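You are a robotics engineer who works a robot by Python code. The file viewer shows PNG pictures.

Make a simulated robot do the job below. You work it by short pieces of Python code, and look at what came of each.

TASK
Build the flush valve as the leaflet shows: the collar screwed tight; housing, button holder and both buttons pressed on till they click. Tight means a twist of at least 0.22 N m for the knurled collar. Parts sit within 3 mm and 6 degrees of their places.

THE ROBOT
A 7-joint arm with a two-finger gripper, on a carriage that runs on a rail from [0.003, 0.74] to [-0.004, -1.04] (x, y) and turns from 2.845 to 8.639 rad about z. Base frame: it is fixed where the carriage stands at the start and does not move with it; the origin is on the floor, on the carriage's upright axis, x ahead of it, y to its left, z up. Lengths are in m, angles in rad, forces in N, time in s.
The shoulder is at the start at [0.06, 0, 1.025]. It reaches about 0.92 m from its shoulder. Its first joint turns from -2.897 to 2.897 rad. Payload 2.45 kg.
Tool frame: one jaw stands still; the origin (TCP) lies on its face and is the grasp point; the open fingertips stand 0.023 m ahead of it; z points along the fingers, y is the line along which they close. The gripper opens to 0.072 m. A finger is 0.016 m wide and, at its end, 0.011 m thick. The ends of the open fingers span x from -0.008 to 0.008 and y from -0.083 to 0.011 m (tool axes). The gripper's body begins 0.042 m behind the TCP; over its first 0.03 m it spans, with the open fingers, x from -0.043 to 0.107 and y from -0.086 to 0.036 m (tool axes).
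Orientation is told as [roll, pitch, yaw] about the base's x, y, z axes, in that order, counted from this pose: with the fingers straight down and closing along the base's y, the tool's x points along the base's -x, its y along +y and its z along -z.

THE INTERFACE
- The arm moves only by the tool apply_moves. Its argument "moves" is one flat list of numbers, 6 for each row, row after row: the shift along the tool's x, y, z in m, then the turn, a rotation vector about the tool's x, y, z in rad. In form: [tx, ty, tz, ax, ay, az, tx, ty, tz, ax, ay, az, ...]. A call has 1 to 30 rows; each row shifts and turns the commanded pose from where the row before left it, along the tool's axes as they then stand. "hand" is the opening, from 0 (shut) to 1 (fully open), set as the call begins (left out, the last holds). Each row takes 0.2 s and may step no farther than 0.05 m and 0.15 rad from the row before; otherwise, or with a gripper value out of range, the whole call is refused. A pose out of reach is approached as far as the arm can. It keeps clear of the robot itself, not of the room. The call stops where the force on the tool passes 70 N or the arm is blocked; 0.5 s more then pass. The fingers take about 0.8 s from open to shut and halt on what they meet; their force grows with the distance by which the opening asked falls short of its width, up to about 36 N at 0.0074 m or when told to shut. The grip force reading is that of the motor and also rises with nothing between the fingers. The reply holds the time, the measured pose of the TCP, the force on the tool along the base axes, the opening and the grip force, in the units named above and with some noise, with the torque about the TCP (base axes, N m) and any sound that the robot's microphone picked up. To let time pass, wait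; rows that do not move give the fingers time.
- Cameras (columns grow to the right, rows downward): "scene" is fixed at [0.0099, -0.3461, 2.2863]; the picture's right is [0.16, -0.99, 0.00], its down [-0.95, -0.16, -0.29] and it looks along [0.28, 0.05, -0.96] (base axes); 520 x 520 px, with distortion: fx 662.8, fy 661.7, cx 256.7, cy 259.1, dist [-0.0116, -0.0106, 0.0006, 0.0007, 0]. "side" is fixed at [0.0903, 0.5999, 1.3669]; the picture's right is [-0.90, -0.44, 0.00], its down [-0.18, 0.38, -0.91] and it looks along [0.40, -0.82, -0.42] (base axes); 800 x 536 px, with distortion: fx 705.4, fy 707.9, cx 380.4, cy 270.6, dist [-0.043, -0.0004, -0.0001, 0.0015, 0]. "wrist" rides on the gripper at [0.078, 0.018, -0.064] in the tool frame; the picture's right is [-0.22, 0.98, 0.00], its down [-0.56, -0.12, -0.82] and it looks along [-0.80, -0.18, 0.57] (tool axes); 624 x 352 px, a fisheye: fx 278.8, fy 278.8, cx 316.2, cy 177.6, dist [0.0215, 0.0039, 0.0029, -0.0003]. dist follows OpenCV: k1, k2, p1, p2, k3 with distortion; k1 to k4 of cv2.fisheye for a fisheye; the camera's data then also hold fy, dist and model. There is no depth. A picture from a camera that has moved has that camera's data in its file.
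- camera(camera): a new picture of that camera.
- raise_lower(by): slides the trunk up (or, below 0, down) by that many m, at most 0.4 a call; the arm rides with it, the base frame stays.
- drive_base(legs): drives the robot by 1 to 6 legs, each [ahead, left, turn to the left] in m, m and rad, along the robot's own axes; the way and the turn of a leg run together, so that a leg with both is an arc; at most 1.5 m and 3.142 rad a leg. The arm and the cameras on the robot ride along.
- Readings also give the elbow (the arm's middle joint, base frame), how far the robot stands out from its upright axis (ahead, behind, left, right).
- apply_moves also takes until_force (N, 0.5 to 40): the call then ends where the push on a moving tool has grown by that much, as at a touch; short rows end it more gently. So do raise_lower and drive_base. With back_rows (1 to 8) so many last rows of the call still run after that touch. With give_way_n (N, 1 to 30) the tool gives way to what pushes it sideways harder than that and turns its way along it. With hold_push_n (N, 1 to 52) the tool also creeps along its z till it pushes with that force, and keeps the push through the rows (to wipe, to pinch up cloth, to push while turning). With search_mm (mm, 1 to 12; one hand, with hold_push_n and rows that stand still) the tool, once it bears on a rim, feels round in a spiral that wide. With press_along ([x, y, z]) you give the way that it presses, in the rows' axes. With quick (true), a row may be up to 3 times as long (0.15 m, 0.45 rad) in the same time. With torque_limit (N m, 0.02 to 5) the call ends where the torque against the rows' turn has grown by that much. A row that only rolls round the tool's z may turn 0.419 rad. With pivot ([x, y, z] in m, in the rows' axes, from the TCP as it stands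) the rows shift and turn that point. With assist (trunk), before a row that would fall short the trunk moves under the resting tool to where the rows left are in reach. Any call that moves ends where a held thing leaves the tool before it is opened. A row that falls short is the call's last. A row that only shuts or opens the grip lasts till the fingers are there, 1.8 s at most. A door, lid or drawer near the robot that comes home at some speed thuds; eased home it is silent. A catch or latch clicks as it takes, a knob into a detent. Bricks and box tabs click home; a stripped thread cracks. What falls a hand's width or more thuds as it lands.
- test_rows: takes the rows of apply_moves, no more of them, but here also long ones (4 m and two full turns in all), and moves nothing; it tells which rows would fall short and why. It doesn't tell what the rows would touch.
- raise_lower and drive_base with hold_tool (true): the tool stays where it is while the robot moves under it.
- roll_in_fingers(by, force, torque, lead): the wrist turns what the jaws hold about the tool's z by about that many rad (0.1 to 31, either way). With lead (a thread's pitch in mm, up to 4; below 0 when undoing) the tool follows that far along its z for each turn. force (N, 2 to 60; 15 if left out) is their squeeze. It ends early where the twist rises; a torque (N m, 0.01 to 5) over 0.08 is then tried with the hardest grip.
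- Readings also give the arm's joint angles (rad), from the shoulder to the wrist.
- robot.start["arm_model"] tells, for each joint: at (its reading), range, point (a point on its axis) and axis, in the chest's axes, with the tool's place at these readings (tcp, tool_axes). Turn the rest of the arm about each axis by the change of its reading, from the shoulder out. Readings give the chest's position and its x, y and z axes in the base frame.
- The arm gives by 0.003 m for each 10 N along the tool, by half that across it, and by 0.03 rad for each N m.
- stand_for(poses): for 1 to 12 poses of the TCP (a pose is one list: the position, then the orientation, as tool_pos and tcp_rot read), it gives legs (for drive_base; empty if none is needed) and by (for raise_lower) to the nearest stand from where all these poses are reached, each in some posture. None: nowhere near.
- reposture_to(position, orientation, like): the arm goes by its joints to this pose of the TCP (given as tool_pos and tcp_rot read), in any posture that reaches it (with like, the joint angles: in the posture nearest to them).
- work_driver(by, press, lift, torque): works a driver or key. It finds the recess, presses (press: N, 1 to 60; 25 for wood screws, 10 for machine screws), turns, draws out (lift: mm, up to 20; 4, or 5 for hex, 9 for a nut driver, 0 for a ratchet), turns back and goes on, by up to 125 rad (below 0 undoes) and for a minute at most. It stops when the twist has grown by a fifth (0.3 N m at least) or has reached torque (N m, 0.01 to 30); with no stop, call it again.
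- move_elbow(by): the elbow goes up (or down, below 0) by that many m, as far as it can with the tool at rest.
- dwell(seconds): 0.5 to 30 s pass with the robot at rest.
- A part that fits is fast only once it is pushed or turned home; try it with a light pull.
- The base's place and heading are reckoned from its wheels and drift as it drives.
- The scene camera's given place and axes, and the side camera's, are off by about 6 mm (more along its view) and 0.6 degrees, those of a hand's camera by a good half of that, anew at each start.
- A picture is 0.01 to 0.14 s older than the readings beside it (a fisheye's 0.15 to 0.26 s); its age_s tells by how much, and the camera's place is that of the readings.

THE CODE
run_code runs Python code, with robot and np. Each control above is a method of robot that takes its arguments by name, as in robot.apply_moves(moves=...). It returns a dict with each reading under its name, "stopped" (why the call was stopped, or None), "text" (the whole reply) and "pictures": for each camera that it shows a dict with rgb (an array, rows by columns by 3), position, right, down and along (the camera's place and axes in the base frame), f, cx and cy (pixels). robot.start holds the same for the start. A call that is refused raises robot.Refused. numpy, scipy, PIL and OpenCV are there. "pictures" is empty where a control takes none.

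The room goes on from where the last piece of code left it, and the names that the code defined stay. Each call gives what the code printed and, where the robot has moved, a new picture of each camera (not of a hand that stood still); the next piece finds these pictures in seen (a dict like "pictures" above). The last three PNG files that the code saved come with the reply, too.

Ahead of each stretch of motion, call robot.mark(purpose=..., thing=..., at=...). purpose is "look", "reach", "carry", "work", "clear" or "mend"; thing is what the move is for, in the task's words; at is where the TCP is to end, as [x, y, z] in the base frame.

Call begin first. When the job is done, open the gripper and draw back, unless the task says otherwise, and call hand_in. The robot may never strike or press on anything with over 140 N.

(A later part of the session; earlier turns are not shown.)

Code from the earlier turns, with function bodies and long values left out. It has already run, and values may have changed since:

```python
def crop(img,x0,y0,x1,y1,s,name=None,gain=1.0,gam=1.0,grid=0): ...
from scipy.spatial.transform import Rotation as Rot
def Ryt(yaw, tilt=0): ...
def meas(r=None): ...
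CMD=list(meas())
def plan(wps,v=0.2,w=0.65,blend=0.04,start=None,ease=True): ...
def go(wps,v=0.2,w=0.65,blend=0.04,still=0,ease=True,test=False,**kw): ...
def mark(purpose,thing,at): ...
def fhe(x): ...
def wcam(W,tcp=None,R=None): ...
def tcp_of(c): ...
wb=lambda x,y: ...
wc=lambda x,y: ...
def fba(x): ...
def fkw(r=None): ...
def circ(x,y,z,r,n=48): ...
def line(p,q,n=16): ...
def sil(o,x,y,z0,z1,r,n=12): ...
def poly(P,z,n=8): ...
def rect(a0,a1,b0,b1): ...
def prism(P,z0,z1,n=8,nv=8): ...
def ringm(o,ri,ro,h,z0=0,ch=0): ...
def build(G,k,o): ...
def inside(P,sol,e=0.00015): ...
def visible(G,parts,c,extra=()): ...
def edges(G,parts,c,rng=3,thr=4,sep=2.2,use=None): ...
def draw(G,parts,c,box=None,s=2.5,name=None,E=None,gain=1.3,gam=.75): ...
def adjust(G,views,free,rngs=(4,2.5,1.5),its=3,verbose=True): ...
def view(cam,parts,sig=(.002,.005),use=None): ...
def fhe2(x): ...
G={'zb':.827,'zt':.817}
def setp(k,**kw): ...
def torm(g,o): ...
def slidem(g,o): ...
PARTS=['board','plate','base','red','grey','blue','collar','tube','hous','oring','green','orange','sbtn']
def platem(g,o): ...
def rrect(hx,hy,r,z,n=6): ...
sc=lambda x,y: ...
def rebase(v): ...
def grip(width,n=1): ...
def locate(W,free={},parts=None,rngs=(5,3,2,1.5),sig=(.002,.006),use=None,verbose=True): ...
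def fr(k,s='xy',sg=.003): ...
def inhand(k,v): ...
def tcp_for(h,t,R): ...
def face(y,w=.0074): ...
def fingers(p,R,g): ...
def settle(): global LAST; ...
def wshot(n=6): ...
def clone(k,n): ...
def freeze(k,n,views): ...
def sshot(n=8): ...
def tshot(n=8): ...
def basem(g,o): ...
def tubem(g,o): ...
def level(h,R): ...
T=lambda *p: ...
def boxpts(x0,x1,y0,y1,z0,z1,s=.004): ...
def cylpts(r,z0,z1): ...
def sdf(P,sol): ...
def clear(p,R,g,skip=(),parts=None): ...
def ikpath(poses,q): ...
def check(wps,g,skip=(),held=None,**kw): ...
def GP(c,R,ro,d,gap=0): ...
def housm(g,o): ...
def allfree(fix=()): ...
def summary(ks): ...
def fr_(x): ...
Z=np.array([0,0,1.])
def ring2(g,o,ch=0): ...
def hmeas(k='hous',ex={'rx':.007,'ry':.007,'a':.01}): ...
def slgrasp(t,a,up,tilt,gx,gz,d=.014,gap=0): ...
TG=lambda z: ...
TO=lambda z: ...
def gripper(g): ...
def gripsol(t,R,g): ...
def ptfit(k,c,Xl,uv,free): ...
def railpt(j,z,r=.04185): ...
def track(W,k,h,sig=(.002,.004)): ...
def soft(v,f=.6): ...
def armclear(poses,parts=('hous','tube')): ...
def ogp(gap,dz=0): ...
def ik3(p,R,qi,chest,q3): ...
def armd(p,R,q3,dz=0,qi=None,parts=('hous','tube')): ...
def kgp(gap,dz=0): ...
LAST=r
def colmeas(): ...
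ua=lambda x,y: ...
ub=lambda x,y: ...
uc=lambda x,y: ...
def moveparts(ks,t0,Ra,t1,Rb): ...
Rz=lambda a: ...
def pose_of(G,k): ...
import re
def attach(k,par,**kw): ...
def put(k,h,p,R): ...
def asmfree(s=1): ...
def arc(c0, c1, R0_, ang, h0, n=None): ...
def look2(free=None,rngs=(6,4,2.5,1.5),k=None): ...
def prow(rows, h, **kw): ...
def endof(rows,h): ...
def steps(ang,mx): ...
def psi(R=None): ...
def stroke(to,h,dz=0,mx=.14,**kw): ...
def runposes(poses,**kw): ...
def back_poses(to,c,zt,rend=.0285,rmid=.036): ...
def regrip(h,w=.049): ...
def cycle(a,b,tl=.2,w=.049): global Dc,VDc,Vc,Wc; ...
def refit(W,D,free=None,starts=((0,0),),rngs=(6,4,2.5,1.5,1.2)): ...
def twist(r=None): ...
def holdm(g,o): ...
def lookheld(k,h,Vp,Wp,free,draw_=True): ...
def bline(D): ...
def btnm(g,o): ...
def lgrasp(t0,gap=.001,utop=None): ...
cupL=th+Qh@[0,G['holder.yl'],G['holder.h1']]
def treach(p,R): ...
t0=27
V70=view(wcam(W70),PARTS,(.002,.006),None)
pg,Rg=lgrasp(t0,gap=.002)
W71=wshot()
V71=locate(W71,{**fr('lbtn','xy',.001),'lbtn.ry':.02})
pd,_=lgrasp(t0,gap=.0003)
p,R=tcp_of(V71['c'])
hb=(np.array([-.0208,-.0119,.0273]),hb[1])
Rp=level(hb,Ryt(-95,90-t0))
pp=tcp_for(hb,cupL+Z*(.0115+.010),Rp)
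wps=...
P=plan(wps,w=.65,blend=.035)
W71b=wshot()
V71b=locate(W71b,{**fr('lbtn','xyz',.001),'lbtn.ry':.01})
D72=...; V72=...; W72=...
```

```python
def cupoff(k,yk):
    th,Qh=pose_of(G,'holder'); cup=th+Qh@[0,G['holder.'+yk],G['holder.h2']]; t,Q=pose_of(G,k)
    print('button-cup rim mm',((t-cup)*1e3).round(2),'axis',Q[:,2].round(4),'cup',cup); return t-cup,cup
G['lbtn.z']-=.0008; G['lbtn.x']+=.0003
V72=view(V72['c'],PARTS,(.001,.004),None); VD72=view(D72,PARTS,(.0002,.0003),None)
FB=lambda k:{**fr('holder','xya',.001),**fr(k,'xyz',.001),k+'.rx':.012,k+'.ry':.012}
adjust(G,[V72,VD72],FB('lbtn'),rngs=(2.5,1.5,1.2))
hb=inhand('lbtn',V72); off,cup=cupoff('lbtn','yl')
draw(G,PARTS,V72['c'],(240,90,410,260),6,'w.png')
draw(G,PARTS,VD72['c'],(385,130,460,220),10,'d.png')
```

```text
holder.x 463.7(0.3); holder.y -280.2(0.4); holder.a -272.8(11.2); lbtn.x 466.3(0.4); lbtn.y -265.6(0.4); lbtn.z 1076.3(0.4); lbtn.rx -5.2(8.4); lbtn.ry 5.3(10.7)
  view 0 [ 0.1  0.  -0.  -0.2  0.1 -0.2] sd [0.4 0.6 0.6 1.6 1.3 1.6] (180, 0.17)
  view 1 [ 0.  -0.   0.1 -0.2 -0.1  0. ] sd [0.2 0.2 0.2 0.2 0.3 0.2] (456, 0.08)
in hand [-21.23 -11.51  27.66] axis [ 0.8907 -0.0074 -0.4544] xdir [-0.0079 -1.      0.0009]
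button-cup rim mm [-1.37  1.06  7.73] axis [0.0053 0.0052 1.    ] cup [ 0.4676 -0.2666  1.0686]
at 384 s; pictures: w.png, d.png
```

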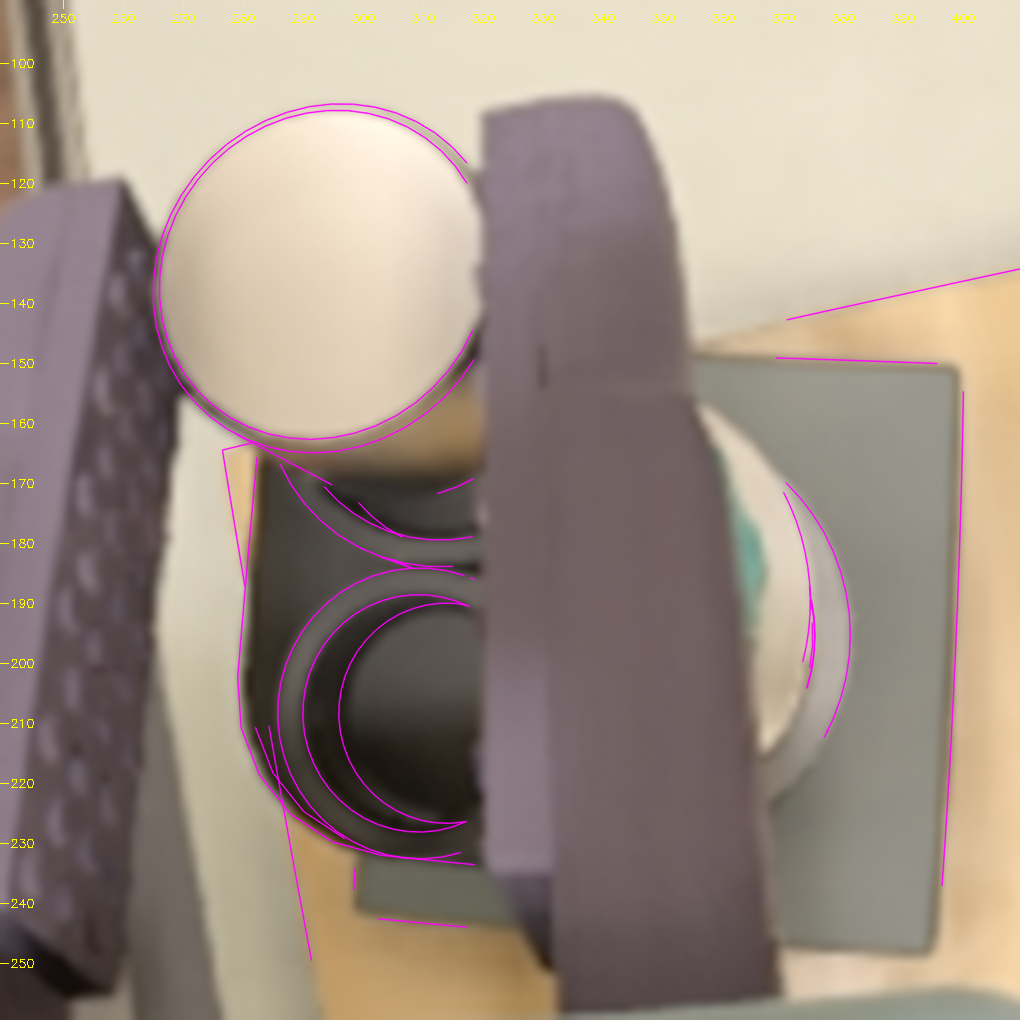

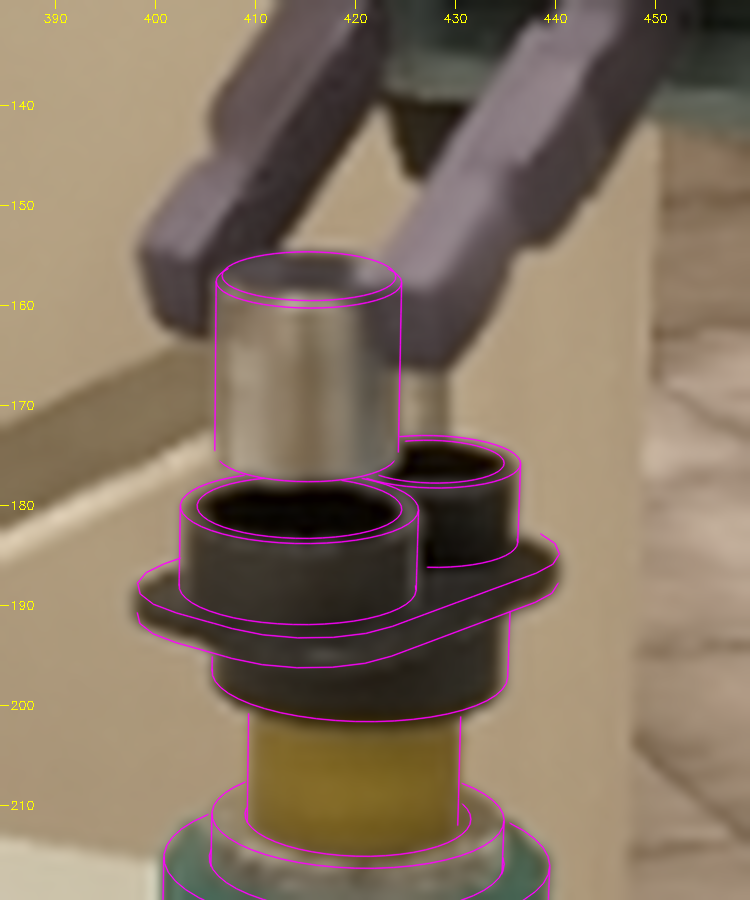

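```python
p=CMD[0]+[.0012,-.0010,-.0055]
mark('carry','large button',p)
go([(p,None)],v=.008,blend=.0005)
W73,D73,V73,VD73=lookheld('lbtn',hb,V72,W72,fr('holder','xy',.0005)); inhand('lbtn',V73); off,cup=cupoff('lbtn','yl')
draw(G,PARTS,V73['c'],(240,90,410,260),6,'w.png')
draw(G,PARTS,VD73['c'],(385,130,460,220),10,'d.png')
```

```text
tool_pos: [0.4768, -0.2811, 1.1024] | tcp_rot: [-0.025, 1.095, -1.684] | wrist_force: [-0.1, 0.9, -0.2] | moment: [-0.03, -0.02, -0.01] | finger_gap: 0.0241 | grasp_force: 25.1 | joint angles: [-0.503, 0.48, -0.922, 2.072, 0.627, 2.04, -0.035] | joints allow a turn about the tool's z of: [3.665, -3.316] | chest position: [-0.0016, -0.3541, 1.0298]
   meas-cmd mm [-2.1  2.  -1.4] deg [-0.36  0.27 -0.21]
holder.x 463.7(0.3); holder.y -280.9(0.3); lbtn.x 466.2(0.5); lbtn.y -265.4(0.4); lbtn.z 1070.2(0.7); lbtn.a 3052.1(20.0); lbtn.rx -7.9(9.8); lbtn.ry 8.5(16.4)
  view 0 [-0.1 -0.1 -0.  -0.7 -0.3 -0.8] sd [0.4 0.5 0.6 1.5 1.4 1.6] (165, 0.2)
  view 1 [ 0.  -0.   0.1 -0.2 -0.   0. ] sd [0.2 0.2 0.2 0.2 0.3 0.2] (451, 0.08)
[0.14, 0.16, -0.32] [-0.01, 0.0, 0.01] 
in hand [-20.7  -11.59  27.31] axis [ 0.8891 -0.0026 -0.4577] xdir [-0.004  -1.     -0.0019]
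button-cup rim mm [-1.37  1.96  1.63] axis [0.0085 0.0079 0.9999] cup [ 0.4676 -0.2673  1.0686]
at 385 s; pictures: scene, wrist, side, w.png, d.png
```

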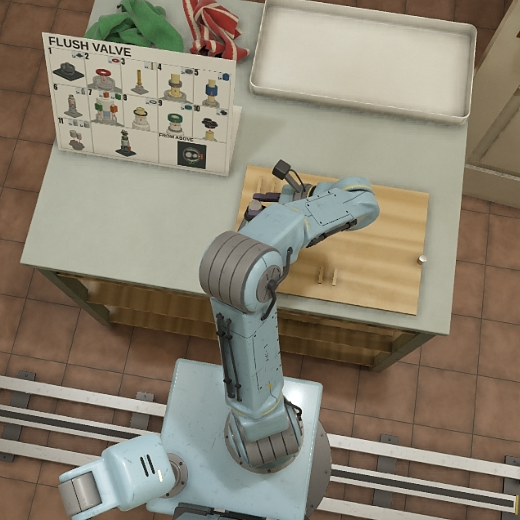

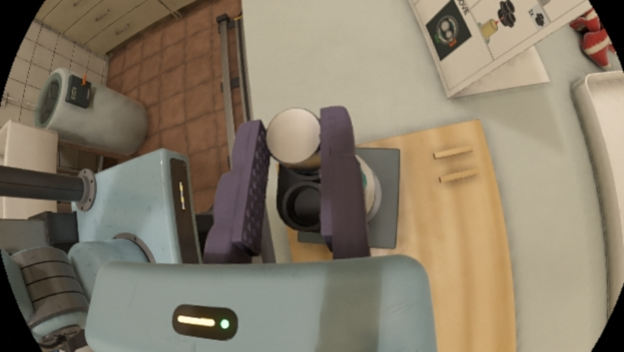

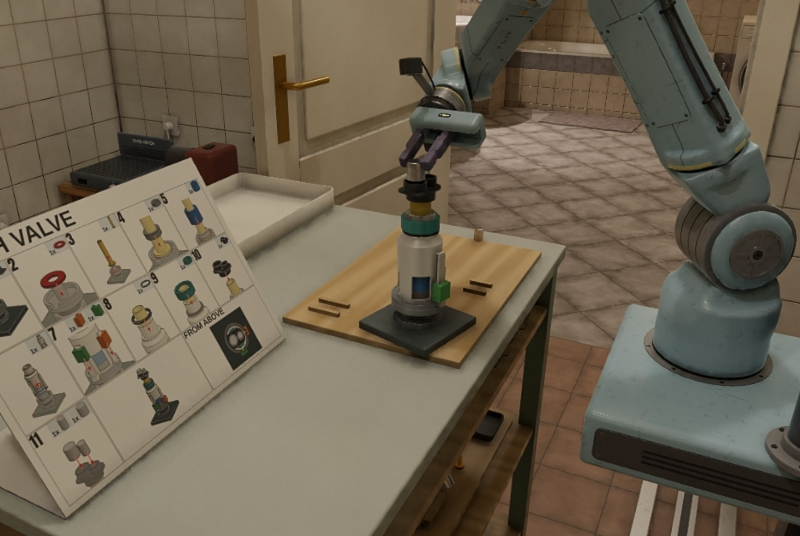

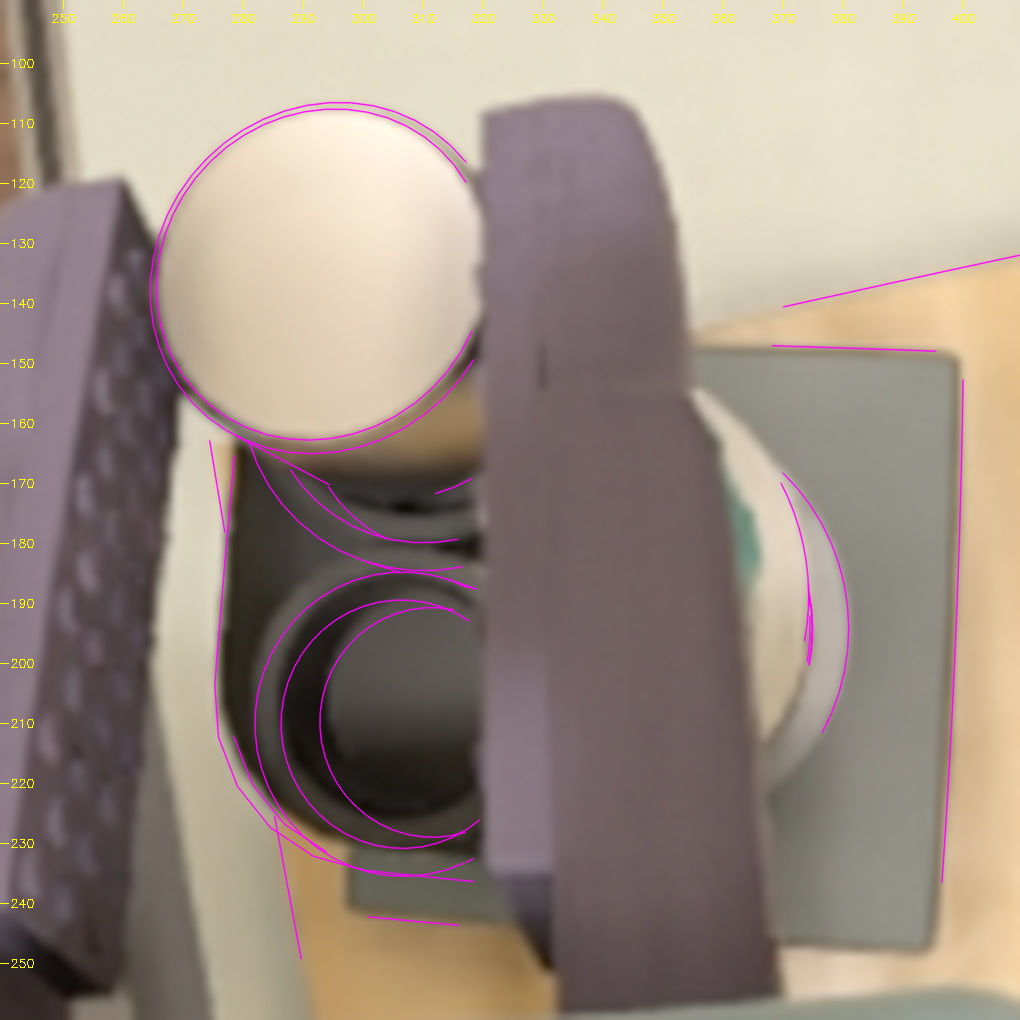

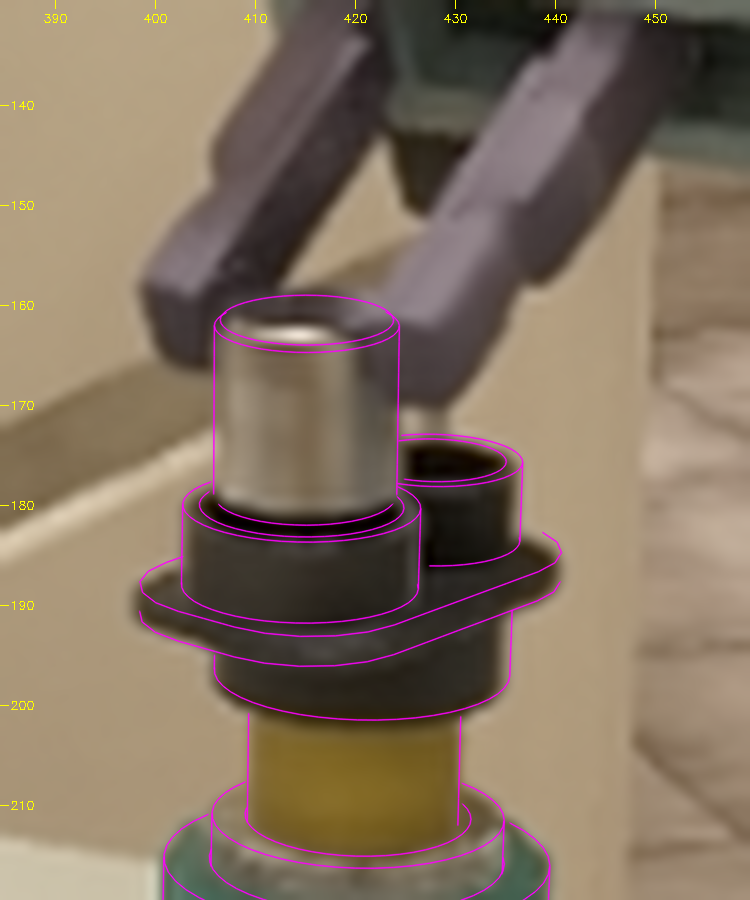

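```python
setp('holder',x=.4637,y=-.2802)
pv,Rv=tcp_of(V73['c']); pv=pv+[.0003,-.0016,0.0004]; put('lbtn',hb,pv,Rv)
V73=view(wcam(W73,pv,Rv),PARTS,(.001,.004),None); VD73=view(D73,PARTS,(.0002,.0003),None)
adjust(G,[V73,VD73],FB('lbtn'),rngs=(2.5,1.5,1.2))
inhand('lbtn',V73); off,cup=cupoff('lbtn','yl')
draw(G,PARTS,V73['c'],(240,90,410,260),6,'w.png')
draw(G,PARTS,VD73['c'],(385,130,460,220),10,'d.png')
crop(W73['rgbf'],265,140,335,200,14,'d2.png',gain=2.5,gam=.7,grid=10)
```

```text
holder.x 463.9(0.3); holder.y -279.7(0.4); holder.a -280.5(11.8); lbtn.x 466.3(0.4); lbtn.y -266.6(0.4); lbtn.z 1070.7(0.5); lbtn.rx -8.7(8.9); lbtn.ry 5.6(10.8)
  view 0 [-0.2 -0.1  0.1  4.   0.4  0.6] sd [0.4 0.6 0.5 1.7 1.3 1.7] (184, 0.15)
  view 1 [ 0.  -0.   0.1 -0.2 -0.   0. ] sd [0.2 0.2 0.2 0.2 0.3 0.2] (460, 0.08)
in hand [-20.89 -11.51  27.32] axis [ 0.8911 -0.0064 -0.4537] xdir [-0.0066 -1.      0.001 ]
button-cup rim mm [-1.58 -0.39  2.12] axis [0.0056 0.0087 0.9999] cup [ 0.4679 -0.2662  1.0686]
at 385 s; pictures: w.png, d.png, d2.png
```

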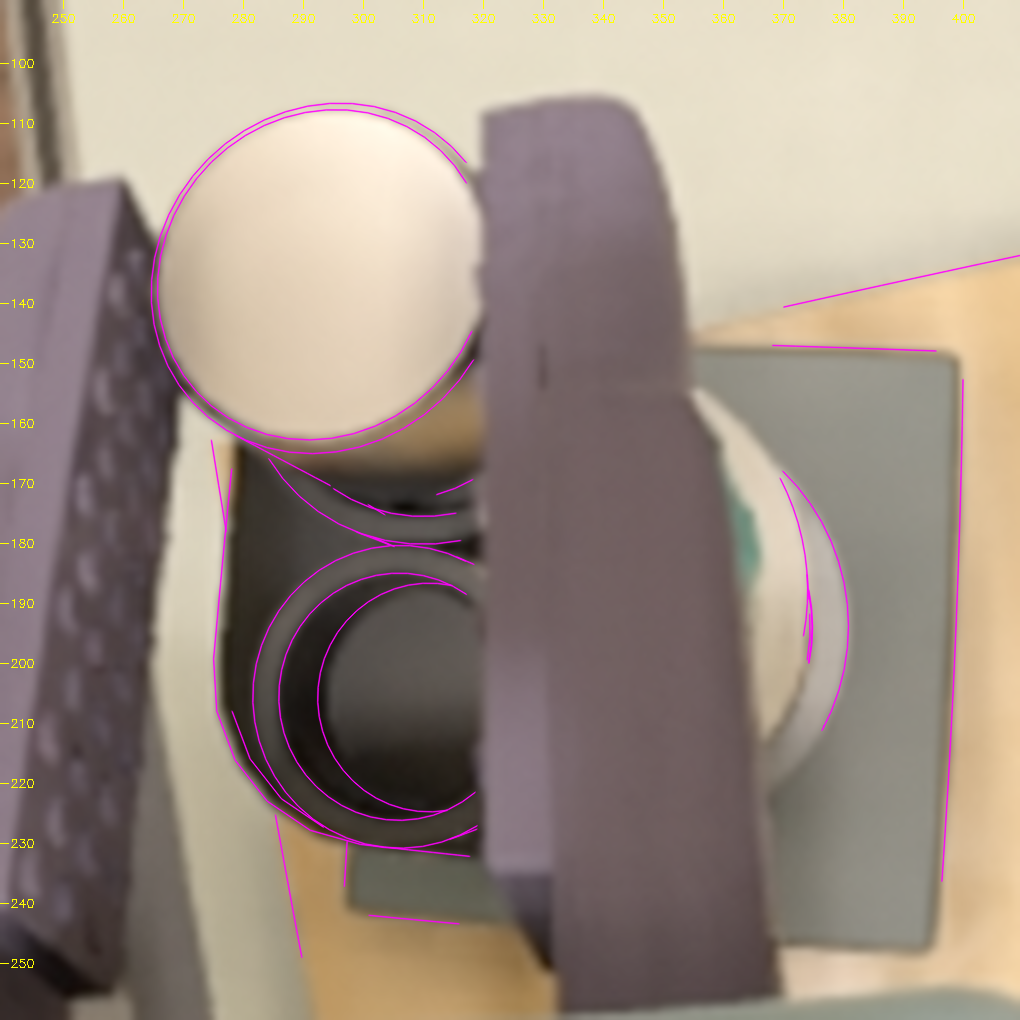

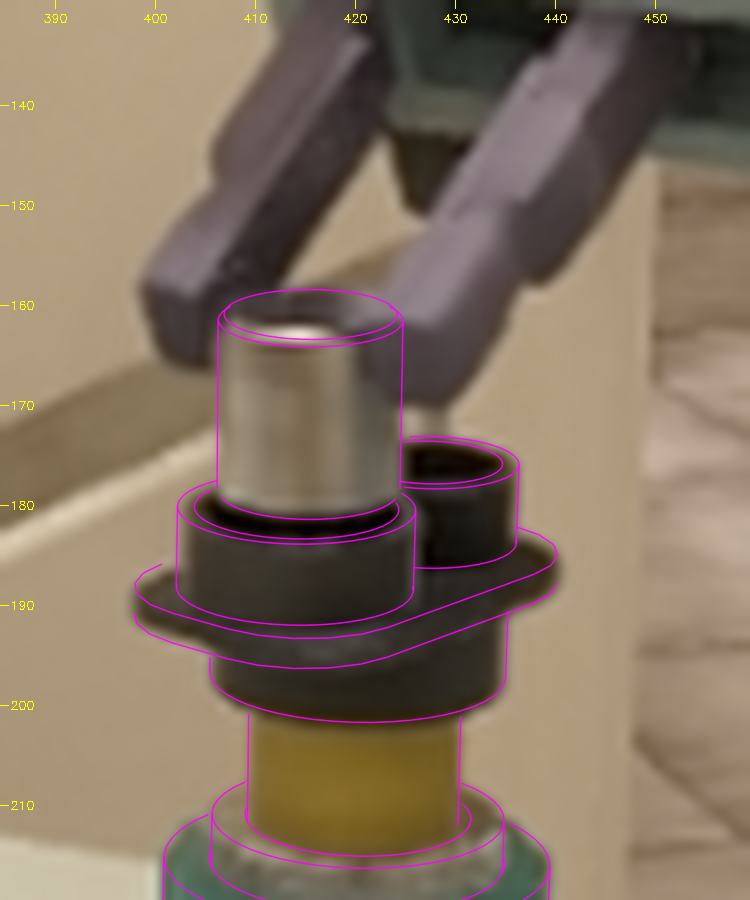

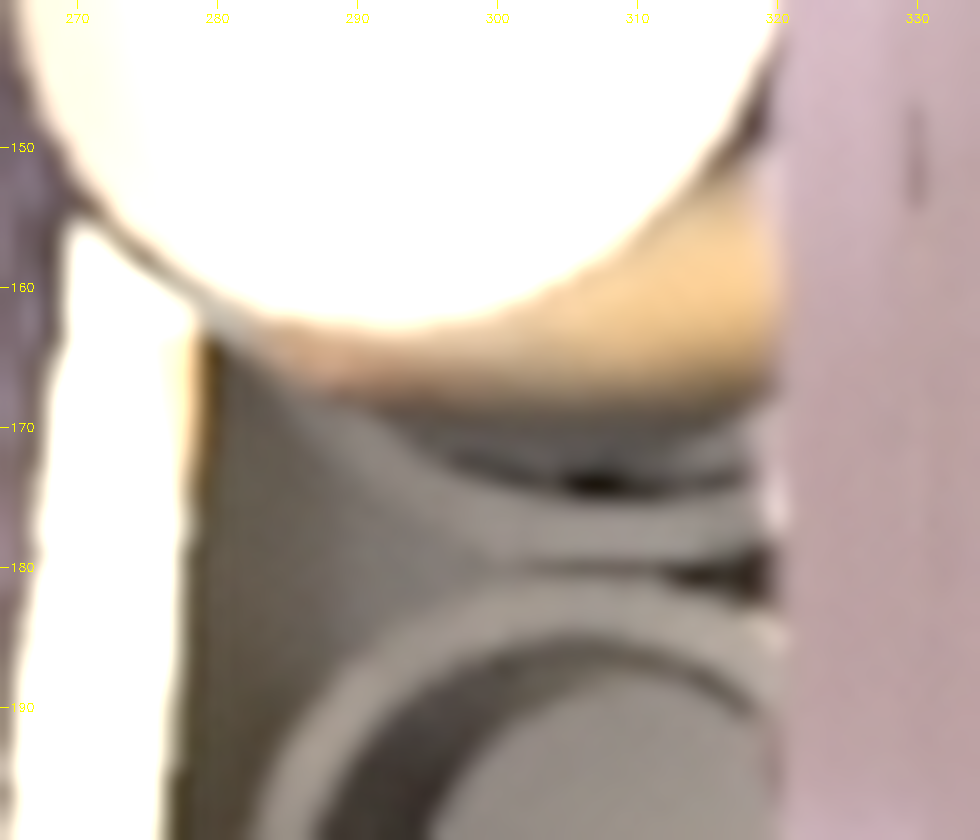

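```python
pA=CMD[0]+[.0012,.0003,-.0008]
mark('work','large button',pA-Z*.013)
r=go([(pA,None),(pA-Z*.0165,None)],v=.006,blend=.0003,until_force=9,hand=.0155/.072)
def lookb(k,h,Vp,Wp,dcmd=None):
    W=wshot(10); D=sshot(); pv=tcp_of(Vp['c'])[0]+W['tcp']-Wp['tcp']; Rv=tcp_of(Vp['c'])[1]; G0=dict(G); res=[]
    for d in ([0,0,0],[.0015,0,0],[-.0015,0,0],[0,.0015,0],[0,-.0015,0]):
        G.update(G0); put(k,h,pv+d,Rv)
        V=view(wcam(W,pv+d,Rv),PARTS,(.0015,.004),None); VDn=view(D,PARTS,(.0002,.0003),None)
        buf=io.StringIO()
        with contextlib.redirect_stdout(buf): adjust(G,[V,VDn],FB(k),rngs=(3,2,1.5,1.2))
        s=buf.getvalue(); sc_=sum(int(a)*(1-float(b)) for a,b in re.findall(r'\((\d+), ([\d.]+)\)',s)); res.append((sc_,s,dict(G),V,VDn))
    res.sort(key=lambda a:-a[0]); print([round(a[0]) for a in res]); print(res[0][1]); G.update(res[0][2])
    print(LAST['mean force'],LAST['moment'],'HEARD' if 'heard' in LAST['text'] else '')
    return W,D,res[0][3],res[0][4]
import io,contextlib,re
W74,D74,V74,VD74=lookb('lbtn',hb,V73,W73); inhand('lbtn',V74); off,cup=cupoff('lbtn','yl')
draw(G,PARTS,V74['c'],(240,90,410,260),6,'w.png')
draw(G,PARTS,VD74['c'],(385,140,460,230),10,'d.png')
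```

```text
tool_pos: [0.4788, -0.2829, 1.0873] | tcp_rot: [-0.022, 1.101, -1.684] | wrist_force: [0.4, 1.1, 4.9] | moment: [0.16, 0.03, -0.03] | finger_gap: 0.0241 | grasp_force: 35.1 | joint angles: [-0.475, 0.51, -0.895, 2.086, 0.642, 2.039, -0.077] | joints allow a turn about the tool's z of: [3.665, -3.316] | chest position: [-0.0026, -0.3544, 1.0286]
   meas-cmd mm [-1.3 -0.1  0.8] deg [-0.03  0.15 -0.36]
[557, 555, 549, 546, 540]
holder.x 463.6(0.3); holder.y -279.4(0.4); holder.a -273.4(9.7); lbtn.x 468.4(0.5); lbtn.y -266.8(0.5); lbtn.z 1055.8(0.5); lbtn.rx -9.8(11.5); lbtn.ry 4.5(11.4)
  view 0 [ 0.  -0.2  0.4  3.9  1.2 -1.1] sd [0.6 0.6 0.5 1.8 1.7 1.7] (181, 0.19)
  view 1 [ 0.  -0.   0.1 -0.2 -0.   0. ] sd [0.2 0.2 0.2 0.2 0.3 0.2] (446, 0.08)

[0.75, 1.39, 5.95] [0.17, -0.02, -0.03] 
in hand [-21.24 -11.39  27.4 ] axis [ 0.8933 -0.0091 -0.4494] xdir [-0.0098 -1.      0.0007]
button-cup rim mm [  0.79  -0.95 -12.79] axis [0.0045 0.0098 0.9999] cup [ 0.4676 -0.2658  1.0686]
at 390 s; pictures: scene, wrist, side, w.png, d.png
```

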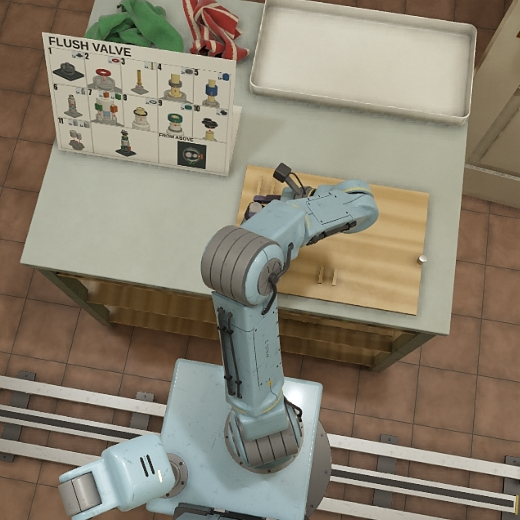

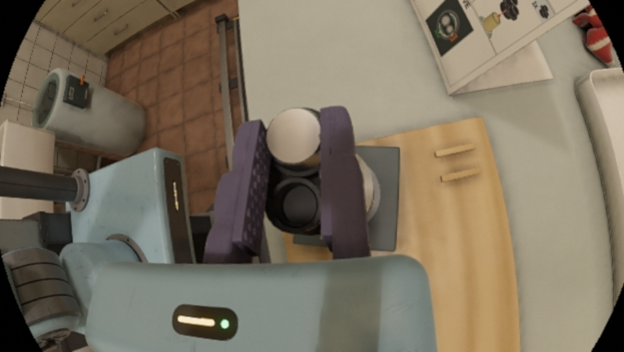

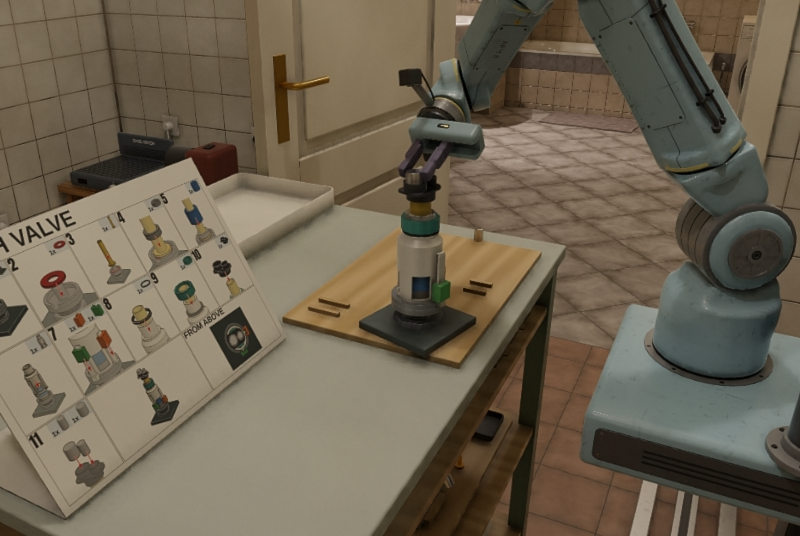

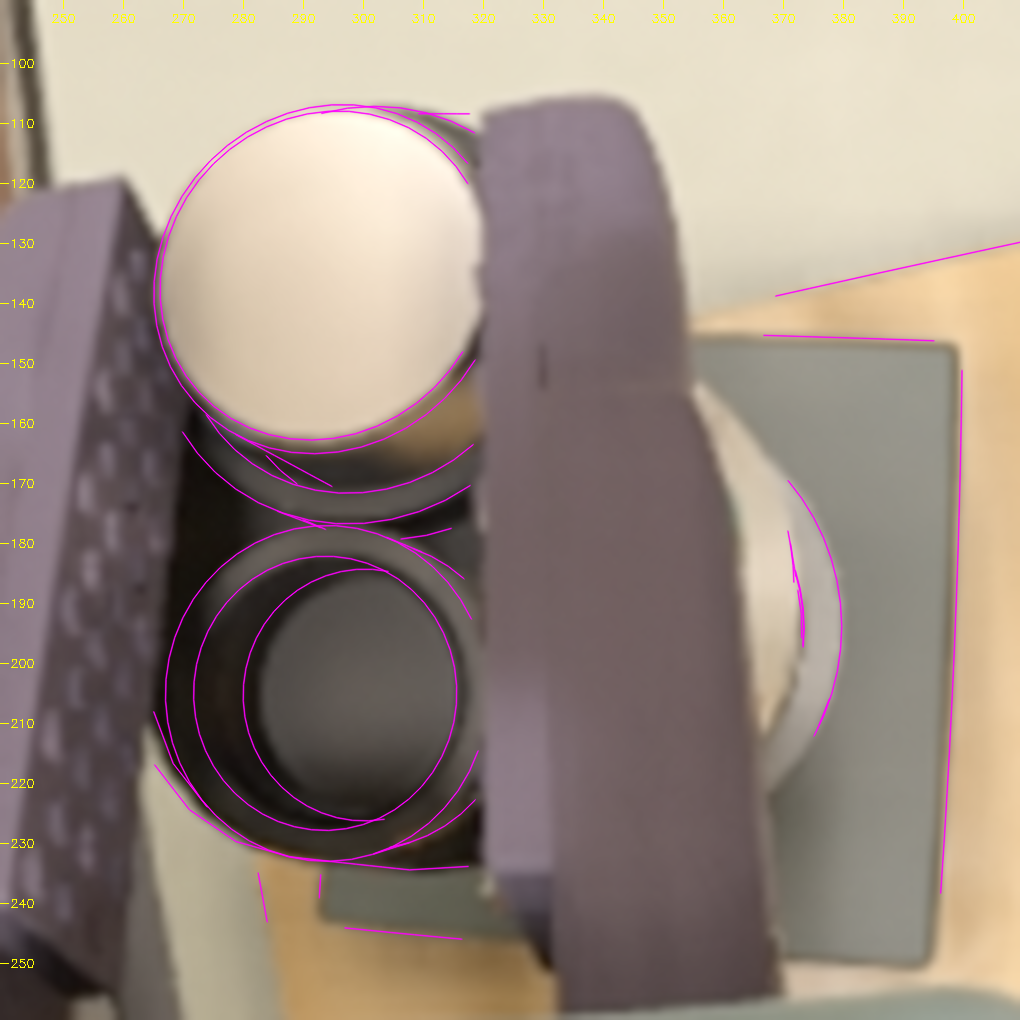

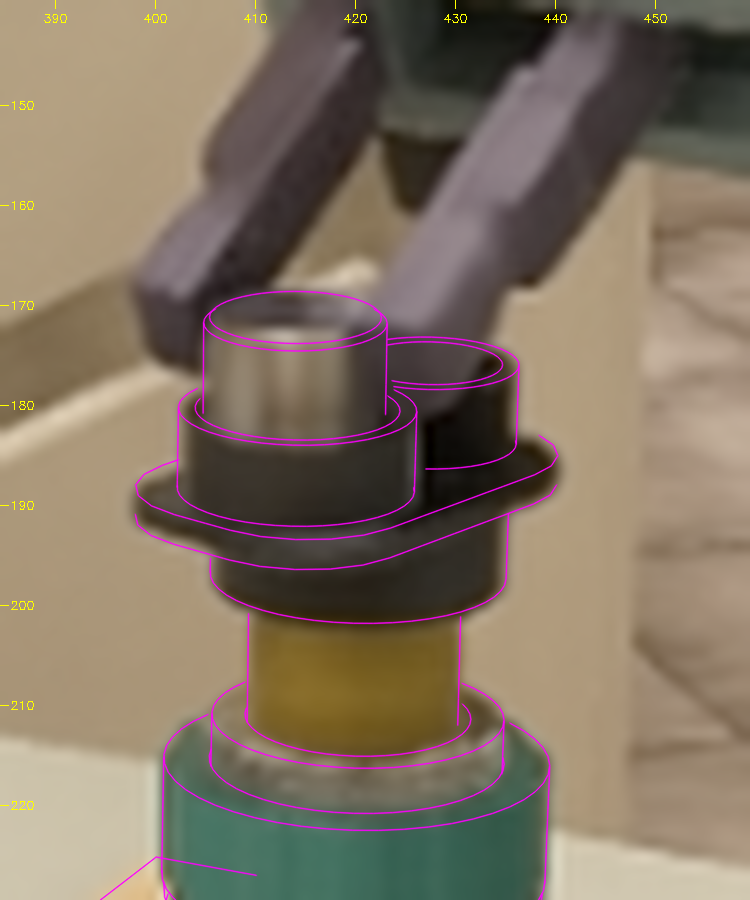

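```python
print(clear(*tcp_of(V74['c']),.024,skip=('lbtn',)))
mark('work','large button',CMD[0]-Z*.001)
pb0=CMD[0].copy()
r=go([(CMD[0]+[0,.0003,-.0032],None)],v=.005,blend=.0003,until_force=11)
```

```text
[(0.8, 'holder', 'fix'), (16.8, 'tube', 'mov'), (49.4, 'hous', 'fix')]
tool_pos: [0.4788, -0.2827, 1.0868] | tcp_rot: [-0.021, 1.106, -1.679] | wrist_force: [-0.8, 0.0, 15.4] | moment: [0.22, 0.11, -0.03] | finger_gap: 0.0241 | grasp_force: 35.5 | joint angles: [-0.468, 0.513, -0.885, 2.086, 0.642, 2.046, -0.086] | joints allow a turn about the tool's z of: [3.665, -3.142] | chest position: [-0.003, -0.3545, 1.0287]
   meas-cmd mm [-1.3 -0.2  3.5] deg [ 0.25  0.09 -0.13]
at 391 s; pictures: scene, wrist, side
```

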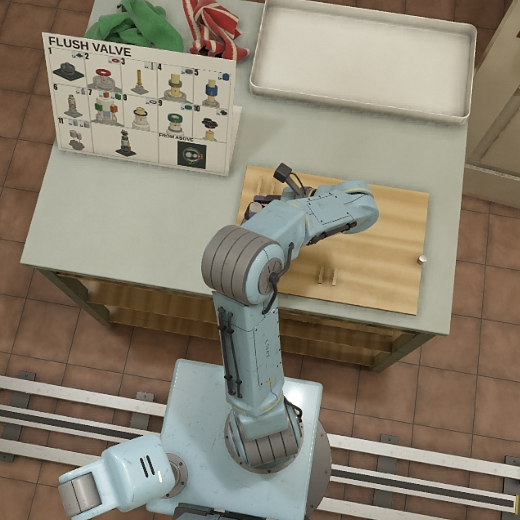

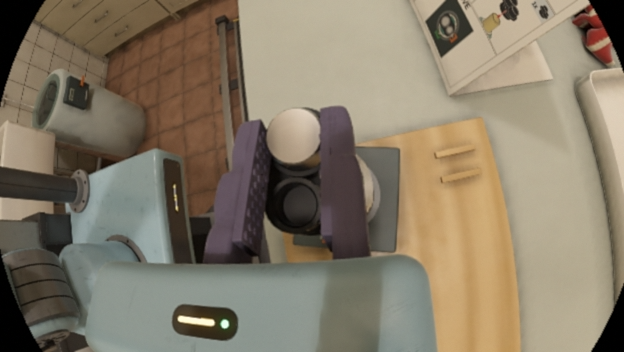

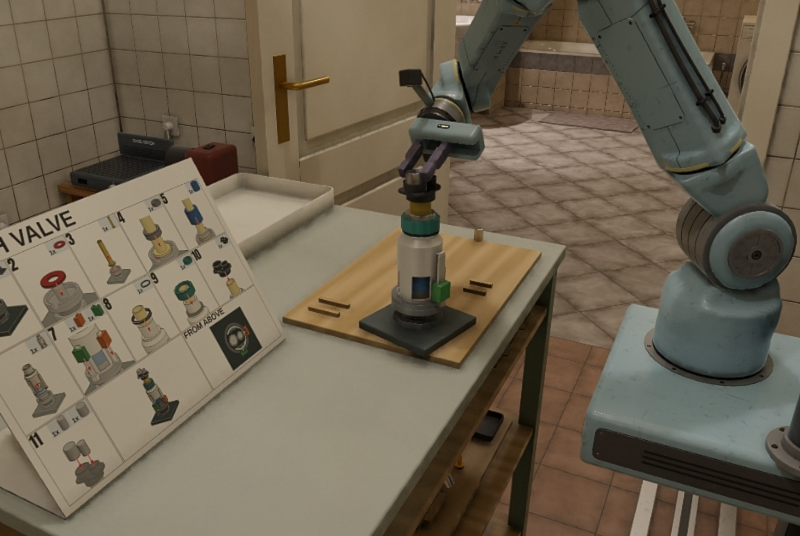

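```python
mark('work','large button',pb0+Z*.005)
r=go([(pb0+[-.0004,.0003,.005],None)],v=.012,blend=.0003,still=2)
W75,D75,V75,VD75=lookb('lbtn',hb,V74,W74); inhand('lbtn',V75); off,cup=cupoff('lbtn','yl'); print(bline(D74),bline(D75))
draw(G,PARTS,V75['c'],(240,90,410,260),6,'w.png')
draw(G,PARTS,VD75['c'],(385,140,460,230),10,'d.png')
```

```text
tool_pos: [0.4784, -0.282, 1.093] | tcp_rot: [-0.019, 1.097, -1.672] | wrist_force: [-0.2, -0.2, 0.5] | mean force: [0.27, 0.12, -0.03] | moment: [0.01, -0.01, 0.03] | finger_gap: 0.0241 | grasp_force: 35.0 | joint angles: [-0.478, 0.501, -0.895, 2.079, 0.635, 2.035, -0.066] | joints allow a turn about the tool's z of: [3.665, -3.316] | chest position: [-0.0024, -0.3544, 1.0285]
   meas-cmd mm [-1.3  0.5  1.5] deg [-0.26  0.1   0.17]
[575, 572, 568, 557, 548]
holder.x 463.9(0.3); holder.y -279.1(0.4); holder.a -260.3(8.1); lbtn.x 467.8(0.4); lbtn.y -266.1(0.5); lbtn.z 1060.1(0.5); lbtn.rx -0.6(11.5); lbtn.ry 5.8(11.4)
  view 0 [-0.1 -0.1 -1.  -3.1 -1.9  4.9] sd [0.5 0.6 0.5 1.9 1.5 1.7] (198, 0.2)
  view 1 [ 0.  -0.   0.1 -0.2 -0.   0. ] sd [0.2 0.2 0.2 0.2 0.3 0.2] (453, 0.08)

[-0.13, 0.26, 0.06] [0.0, 0.01, -0.02] 
in hand [-21.14 -11.56  27.78] axis [ 0.8879 -0.0047 -0.4601] xdir [-0.0033 -1.      0.004 ]
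button-cup rim mm [ 0.12 -0.58 -8.48] axis [0.0058 0.0006 1.    ] cup [ 0.4676 -0.2655  1.0686]
291.1199868507561 291.2353074141049
at 393 s; pictures: scene, wrist, side, w.png, d.png
```

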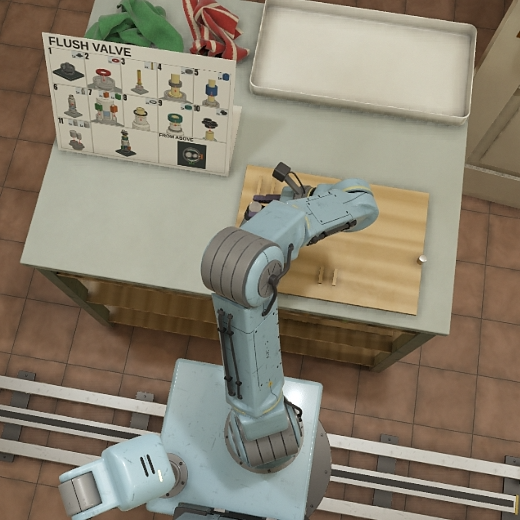

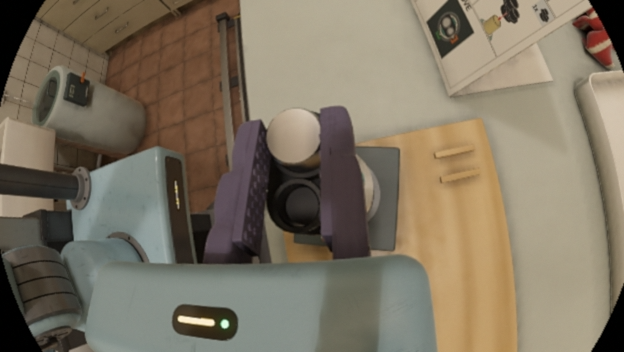

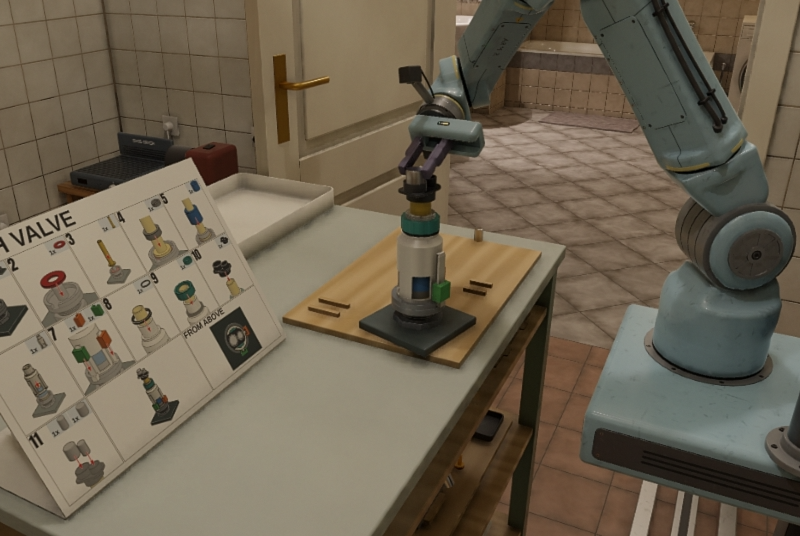

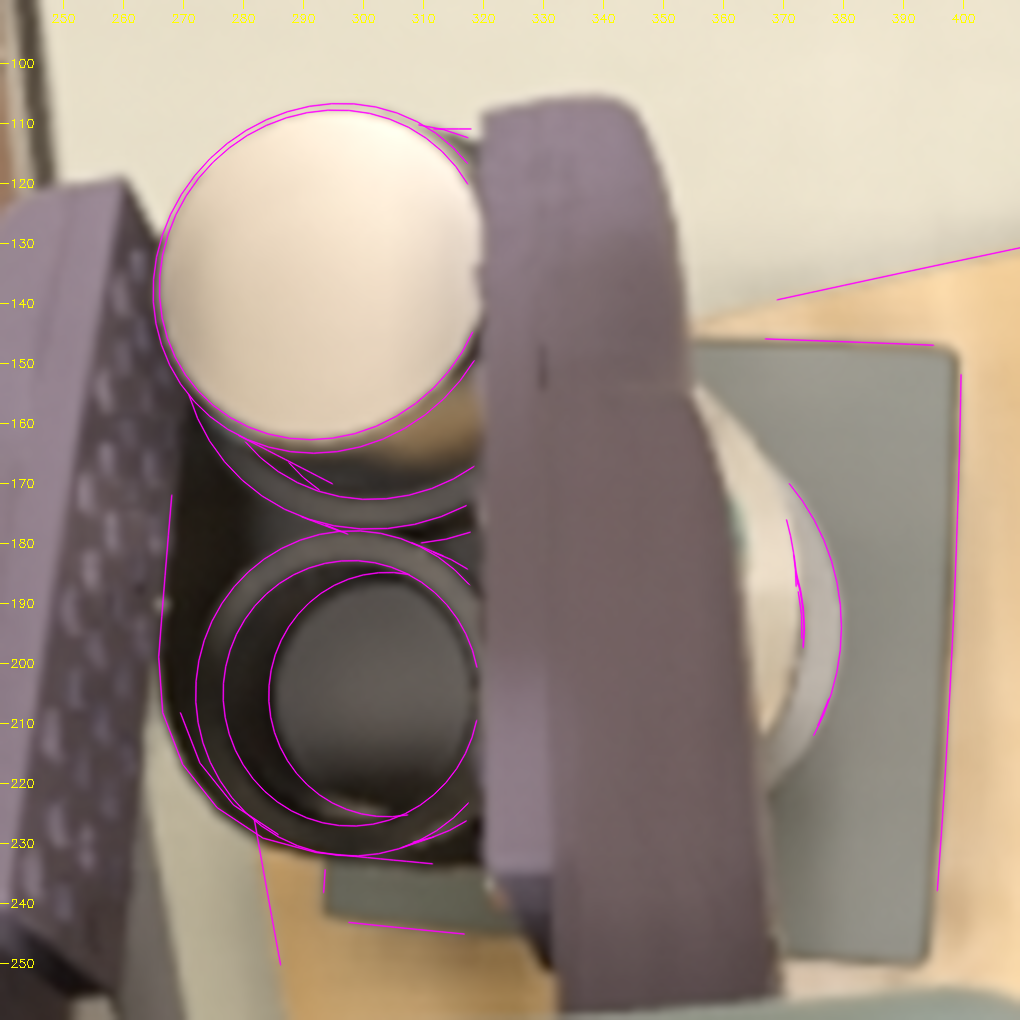

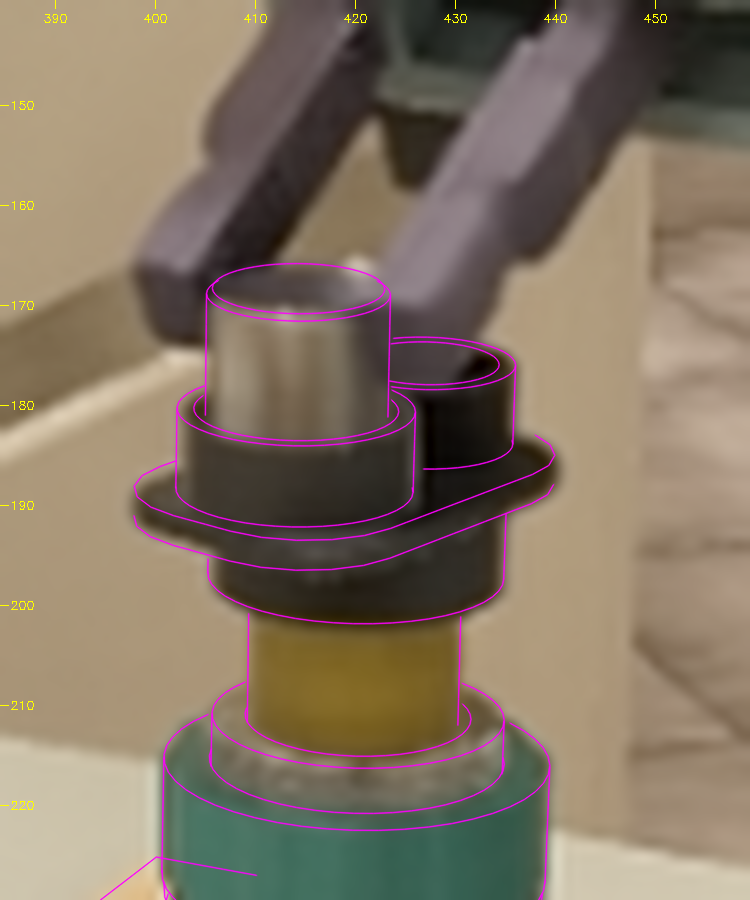

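```python
def lay_R(h,ya):
    R=Ryt(ya,-27); a=R@h[1][:,2]; b=a*[1,1,0]; return Rot.align_vectors([b/np.linalg.norm(b)],[a])[0].as_matrix()@R
Rs=lay_R(hb,-30); cs=np.array([.565,-.47,.8321+.0126])
ps=tcp_for(hb,cs,Rs); print(ps,clear(ps,Rs,.038,skip=('lbtn',)))
def bgrasp(t1,gap=.001,clr=.0037):
    # grasp of the model's top end with the camera side up; placing tilt is t1-90
    t,Q=pose_of(G,'lbtn'); u=Q[:,2]; ya=np.degrees(np.arctan2(u[1],u[0])); R=Ryt(ya,t1); a=np.radians(t1)
    ut=np.array([-np.cos(a),0,-np.sin(a)]); wt=np.array([-np.sin(a),0,np.cos(a)])
    w=wt@[-.008,0,.023]-(.0126-clr); utop=ut@[.008,0,.023]-.0015+.013
    return t+u*G['lbtn.h']-R@(ut*utop+wt*w+[0,-.0126-gap,0]),R
Gs=dict(G)
def lie(c,ya):  # bottom centre c, top toward azimuth ya
    a=np.radians(ya); setp('lbtn',x=c[0],y=c[1],z=c[2],a=0,rx=np.pi/2,ry=np.pi/2+a)
uA=Rs@hb[1][:,2]; lie(cs+uA*.0256,np.degrees(np.arctan2(-uA[1],-uA[0]))); print(pose_of(G,'lbtn')[1][:,2],-uA)
p2,R2=bgrasp(43); print(p2,clear(p2,R2,.038,skip=('lbtn',)))
t,Q=pose_of(G,'lbtn'); h2_=(R2.T@(t-p2),R2.T@Q); print(h2_[0],h2_[1][:,2])
R3=level(h2_,Ryt(-15,-47)); p3=tcp_for(h2_,cup-Z*.0127,R3); print(p3,clear(p3,R3,.025,skip=('lbtn',)))
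G.update(Gs)
wps=[(CMD[0]+Z*.022,None),(CMD[0]+[.02,-.07,.02],Ryt(-88,54)),(ps+[0,0,.07],Ryt(-34,-20)),(ps+Z*.008,Rs)]
print([clear(p,R,.025,skip=('lbtn',))[0][0] for p,R in plan(wps,blend=.012)])
go(wps+[(p2,R2),(p2+Z*.06,R2),(p3+[0,-.08,.03],Ryt(-17,-38)),(p3+Z*.02,R3),(p3,R3)],test=True)
for p,R in ((ps,Rs),(p2,R2),(p3,R3)): print([armd(p,R,q3) for q3 in (-.9,-.3)])
```

```text
[ 0.5435 -0.4443  0.8597] [(3.4, 'board', 'mov'), (15.4, 'table', 'mov'), (25.2, 'holder', 'flange')]
[ 0.8697 -0.4936  0.    ] [ 0.8697 -0.4936  0.    ]
[ 0.5804 -0.4631  0.8581] [(3.7, 'board', 'fix'), (15.6, 'table', 'fix'), (98.4, 'sticks', 'mov')]
[ 0.0169 -0.0136  0.0341] [-0.7314  0.     -0.682 ]
[ 0.4582 -0.2489  1.0915] [(1.3, 'holder', 'fix'), (16.9, 'tube', 'mov'), (50.6, 'hous', 'fix')]
[15.4, 26.5, 29.7, 39.6, 43.0, 51.1, 64.7, 73.4, 55.8, 41.3, 26.0, 18.8, 26.8, 27.6, 23.5, 21.7, 21.3, 11.4]
43 every row is in reach
[(0.017, 0.0, [-0.5, 0.9, -0.9, 2.2, 1.8, 0.5, -1.4]), (0.05, 0.0, [-0.1, 0.7, -0.3, 2.2, 0.1, -0.1, 0.4])]
[(0.024, 0.0, [-0.1, 1.3, -0.9, 1.2, -0.1, 2.3, -1.1]), (0.112, 0.0, [0.1, 1.1, -0.3, 1.2, -0.3, 2.0, -0.6])]
[(0.161, 0.0, [-1.3, 0.1, -0.9, 2.4, -1.6, 0.5, 1.8]), (0.161, 0.0, [-0.8, 0.1, -0.3, 2.4, -1.6, 0.6, 1.8])]
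at 393 s; pictures: scene, wrist, side
```

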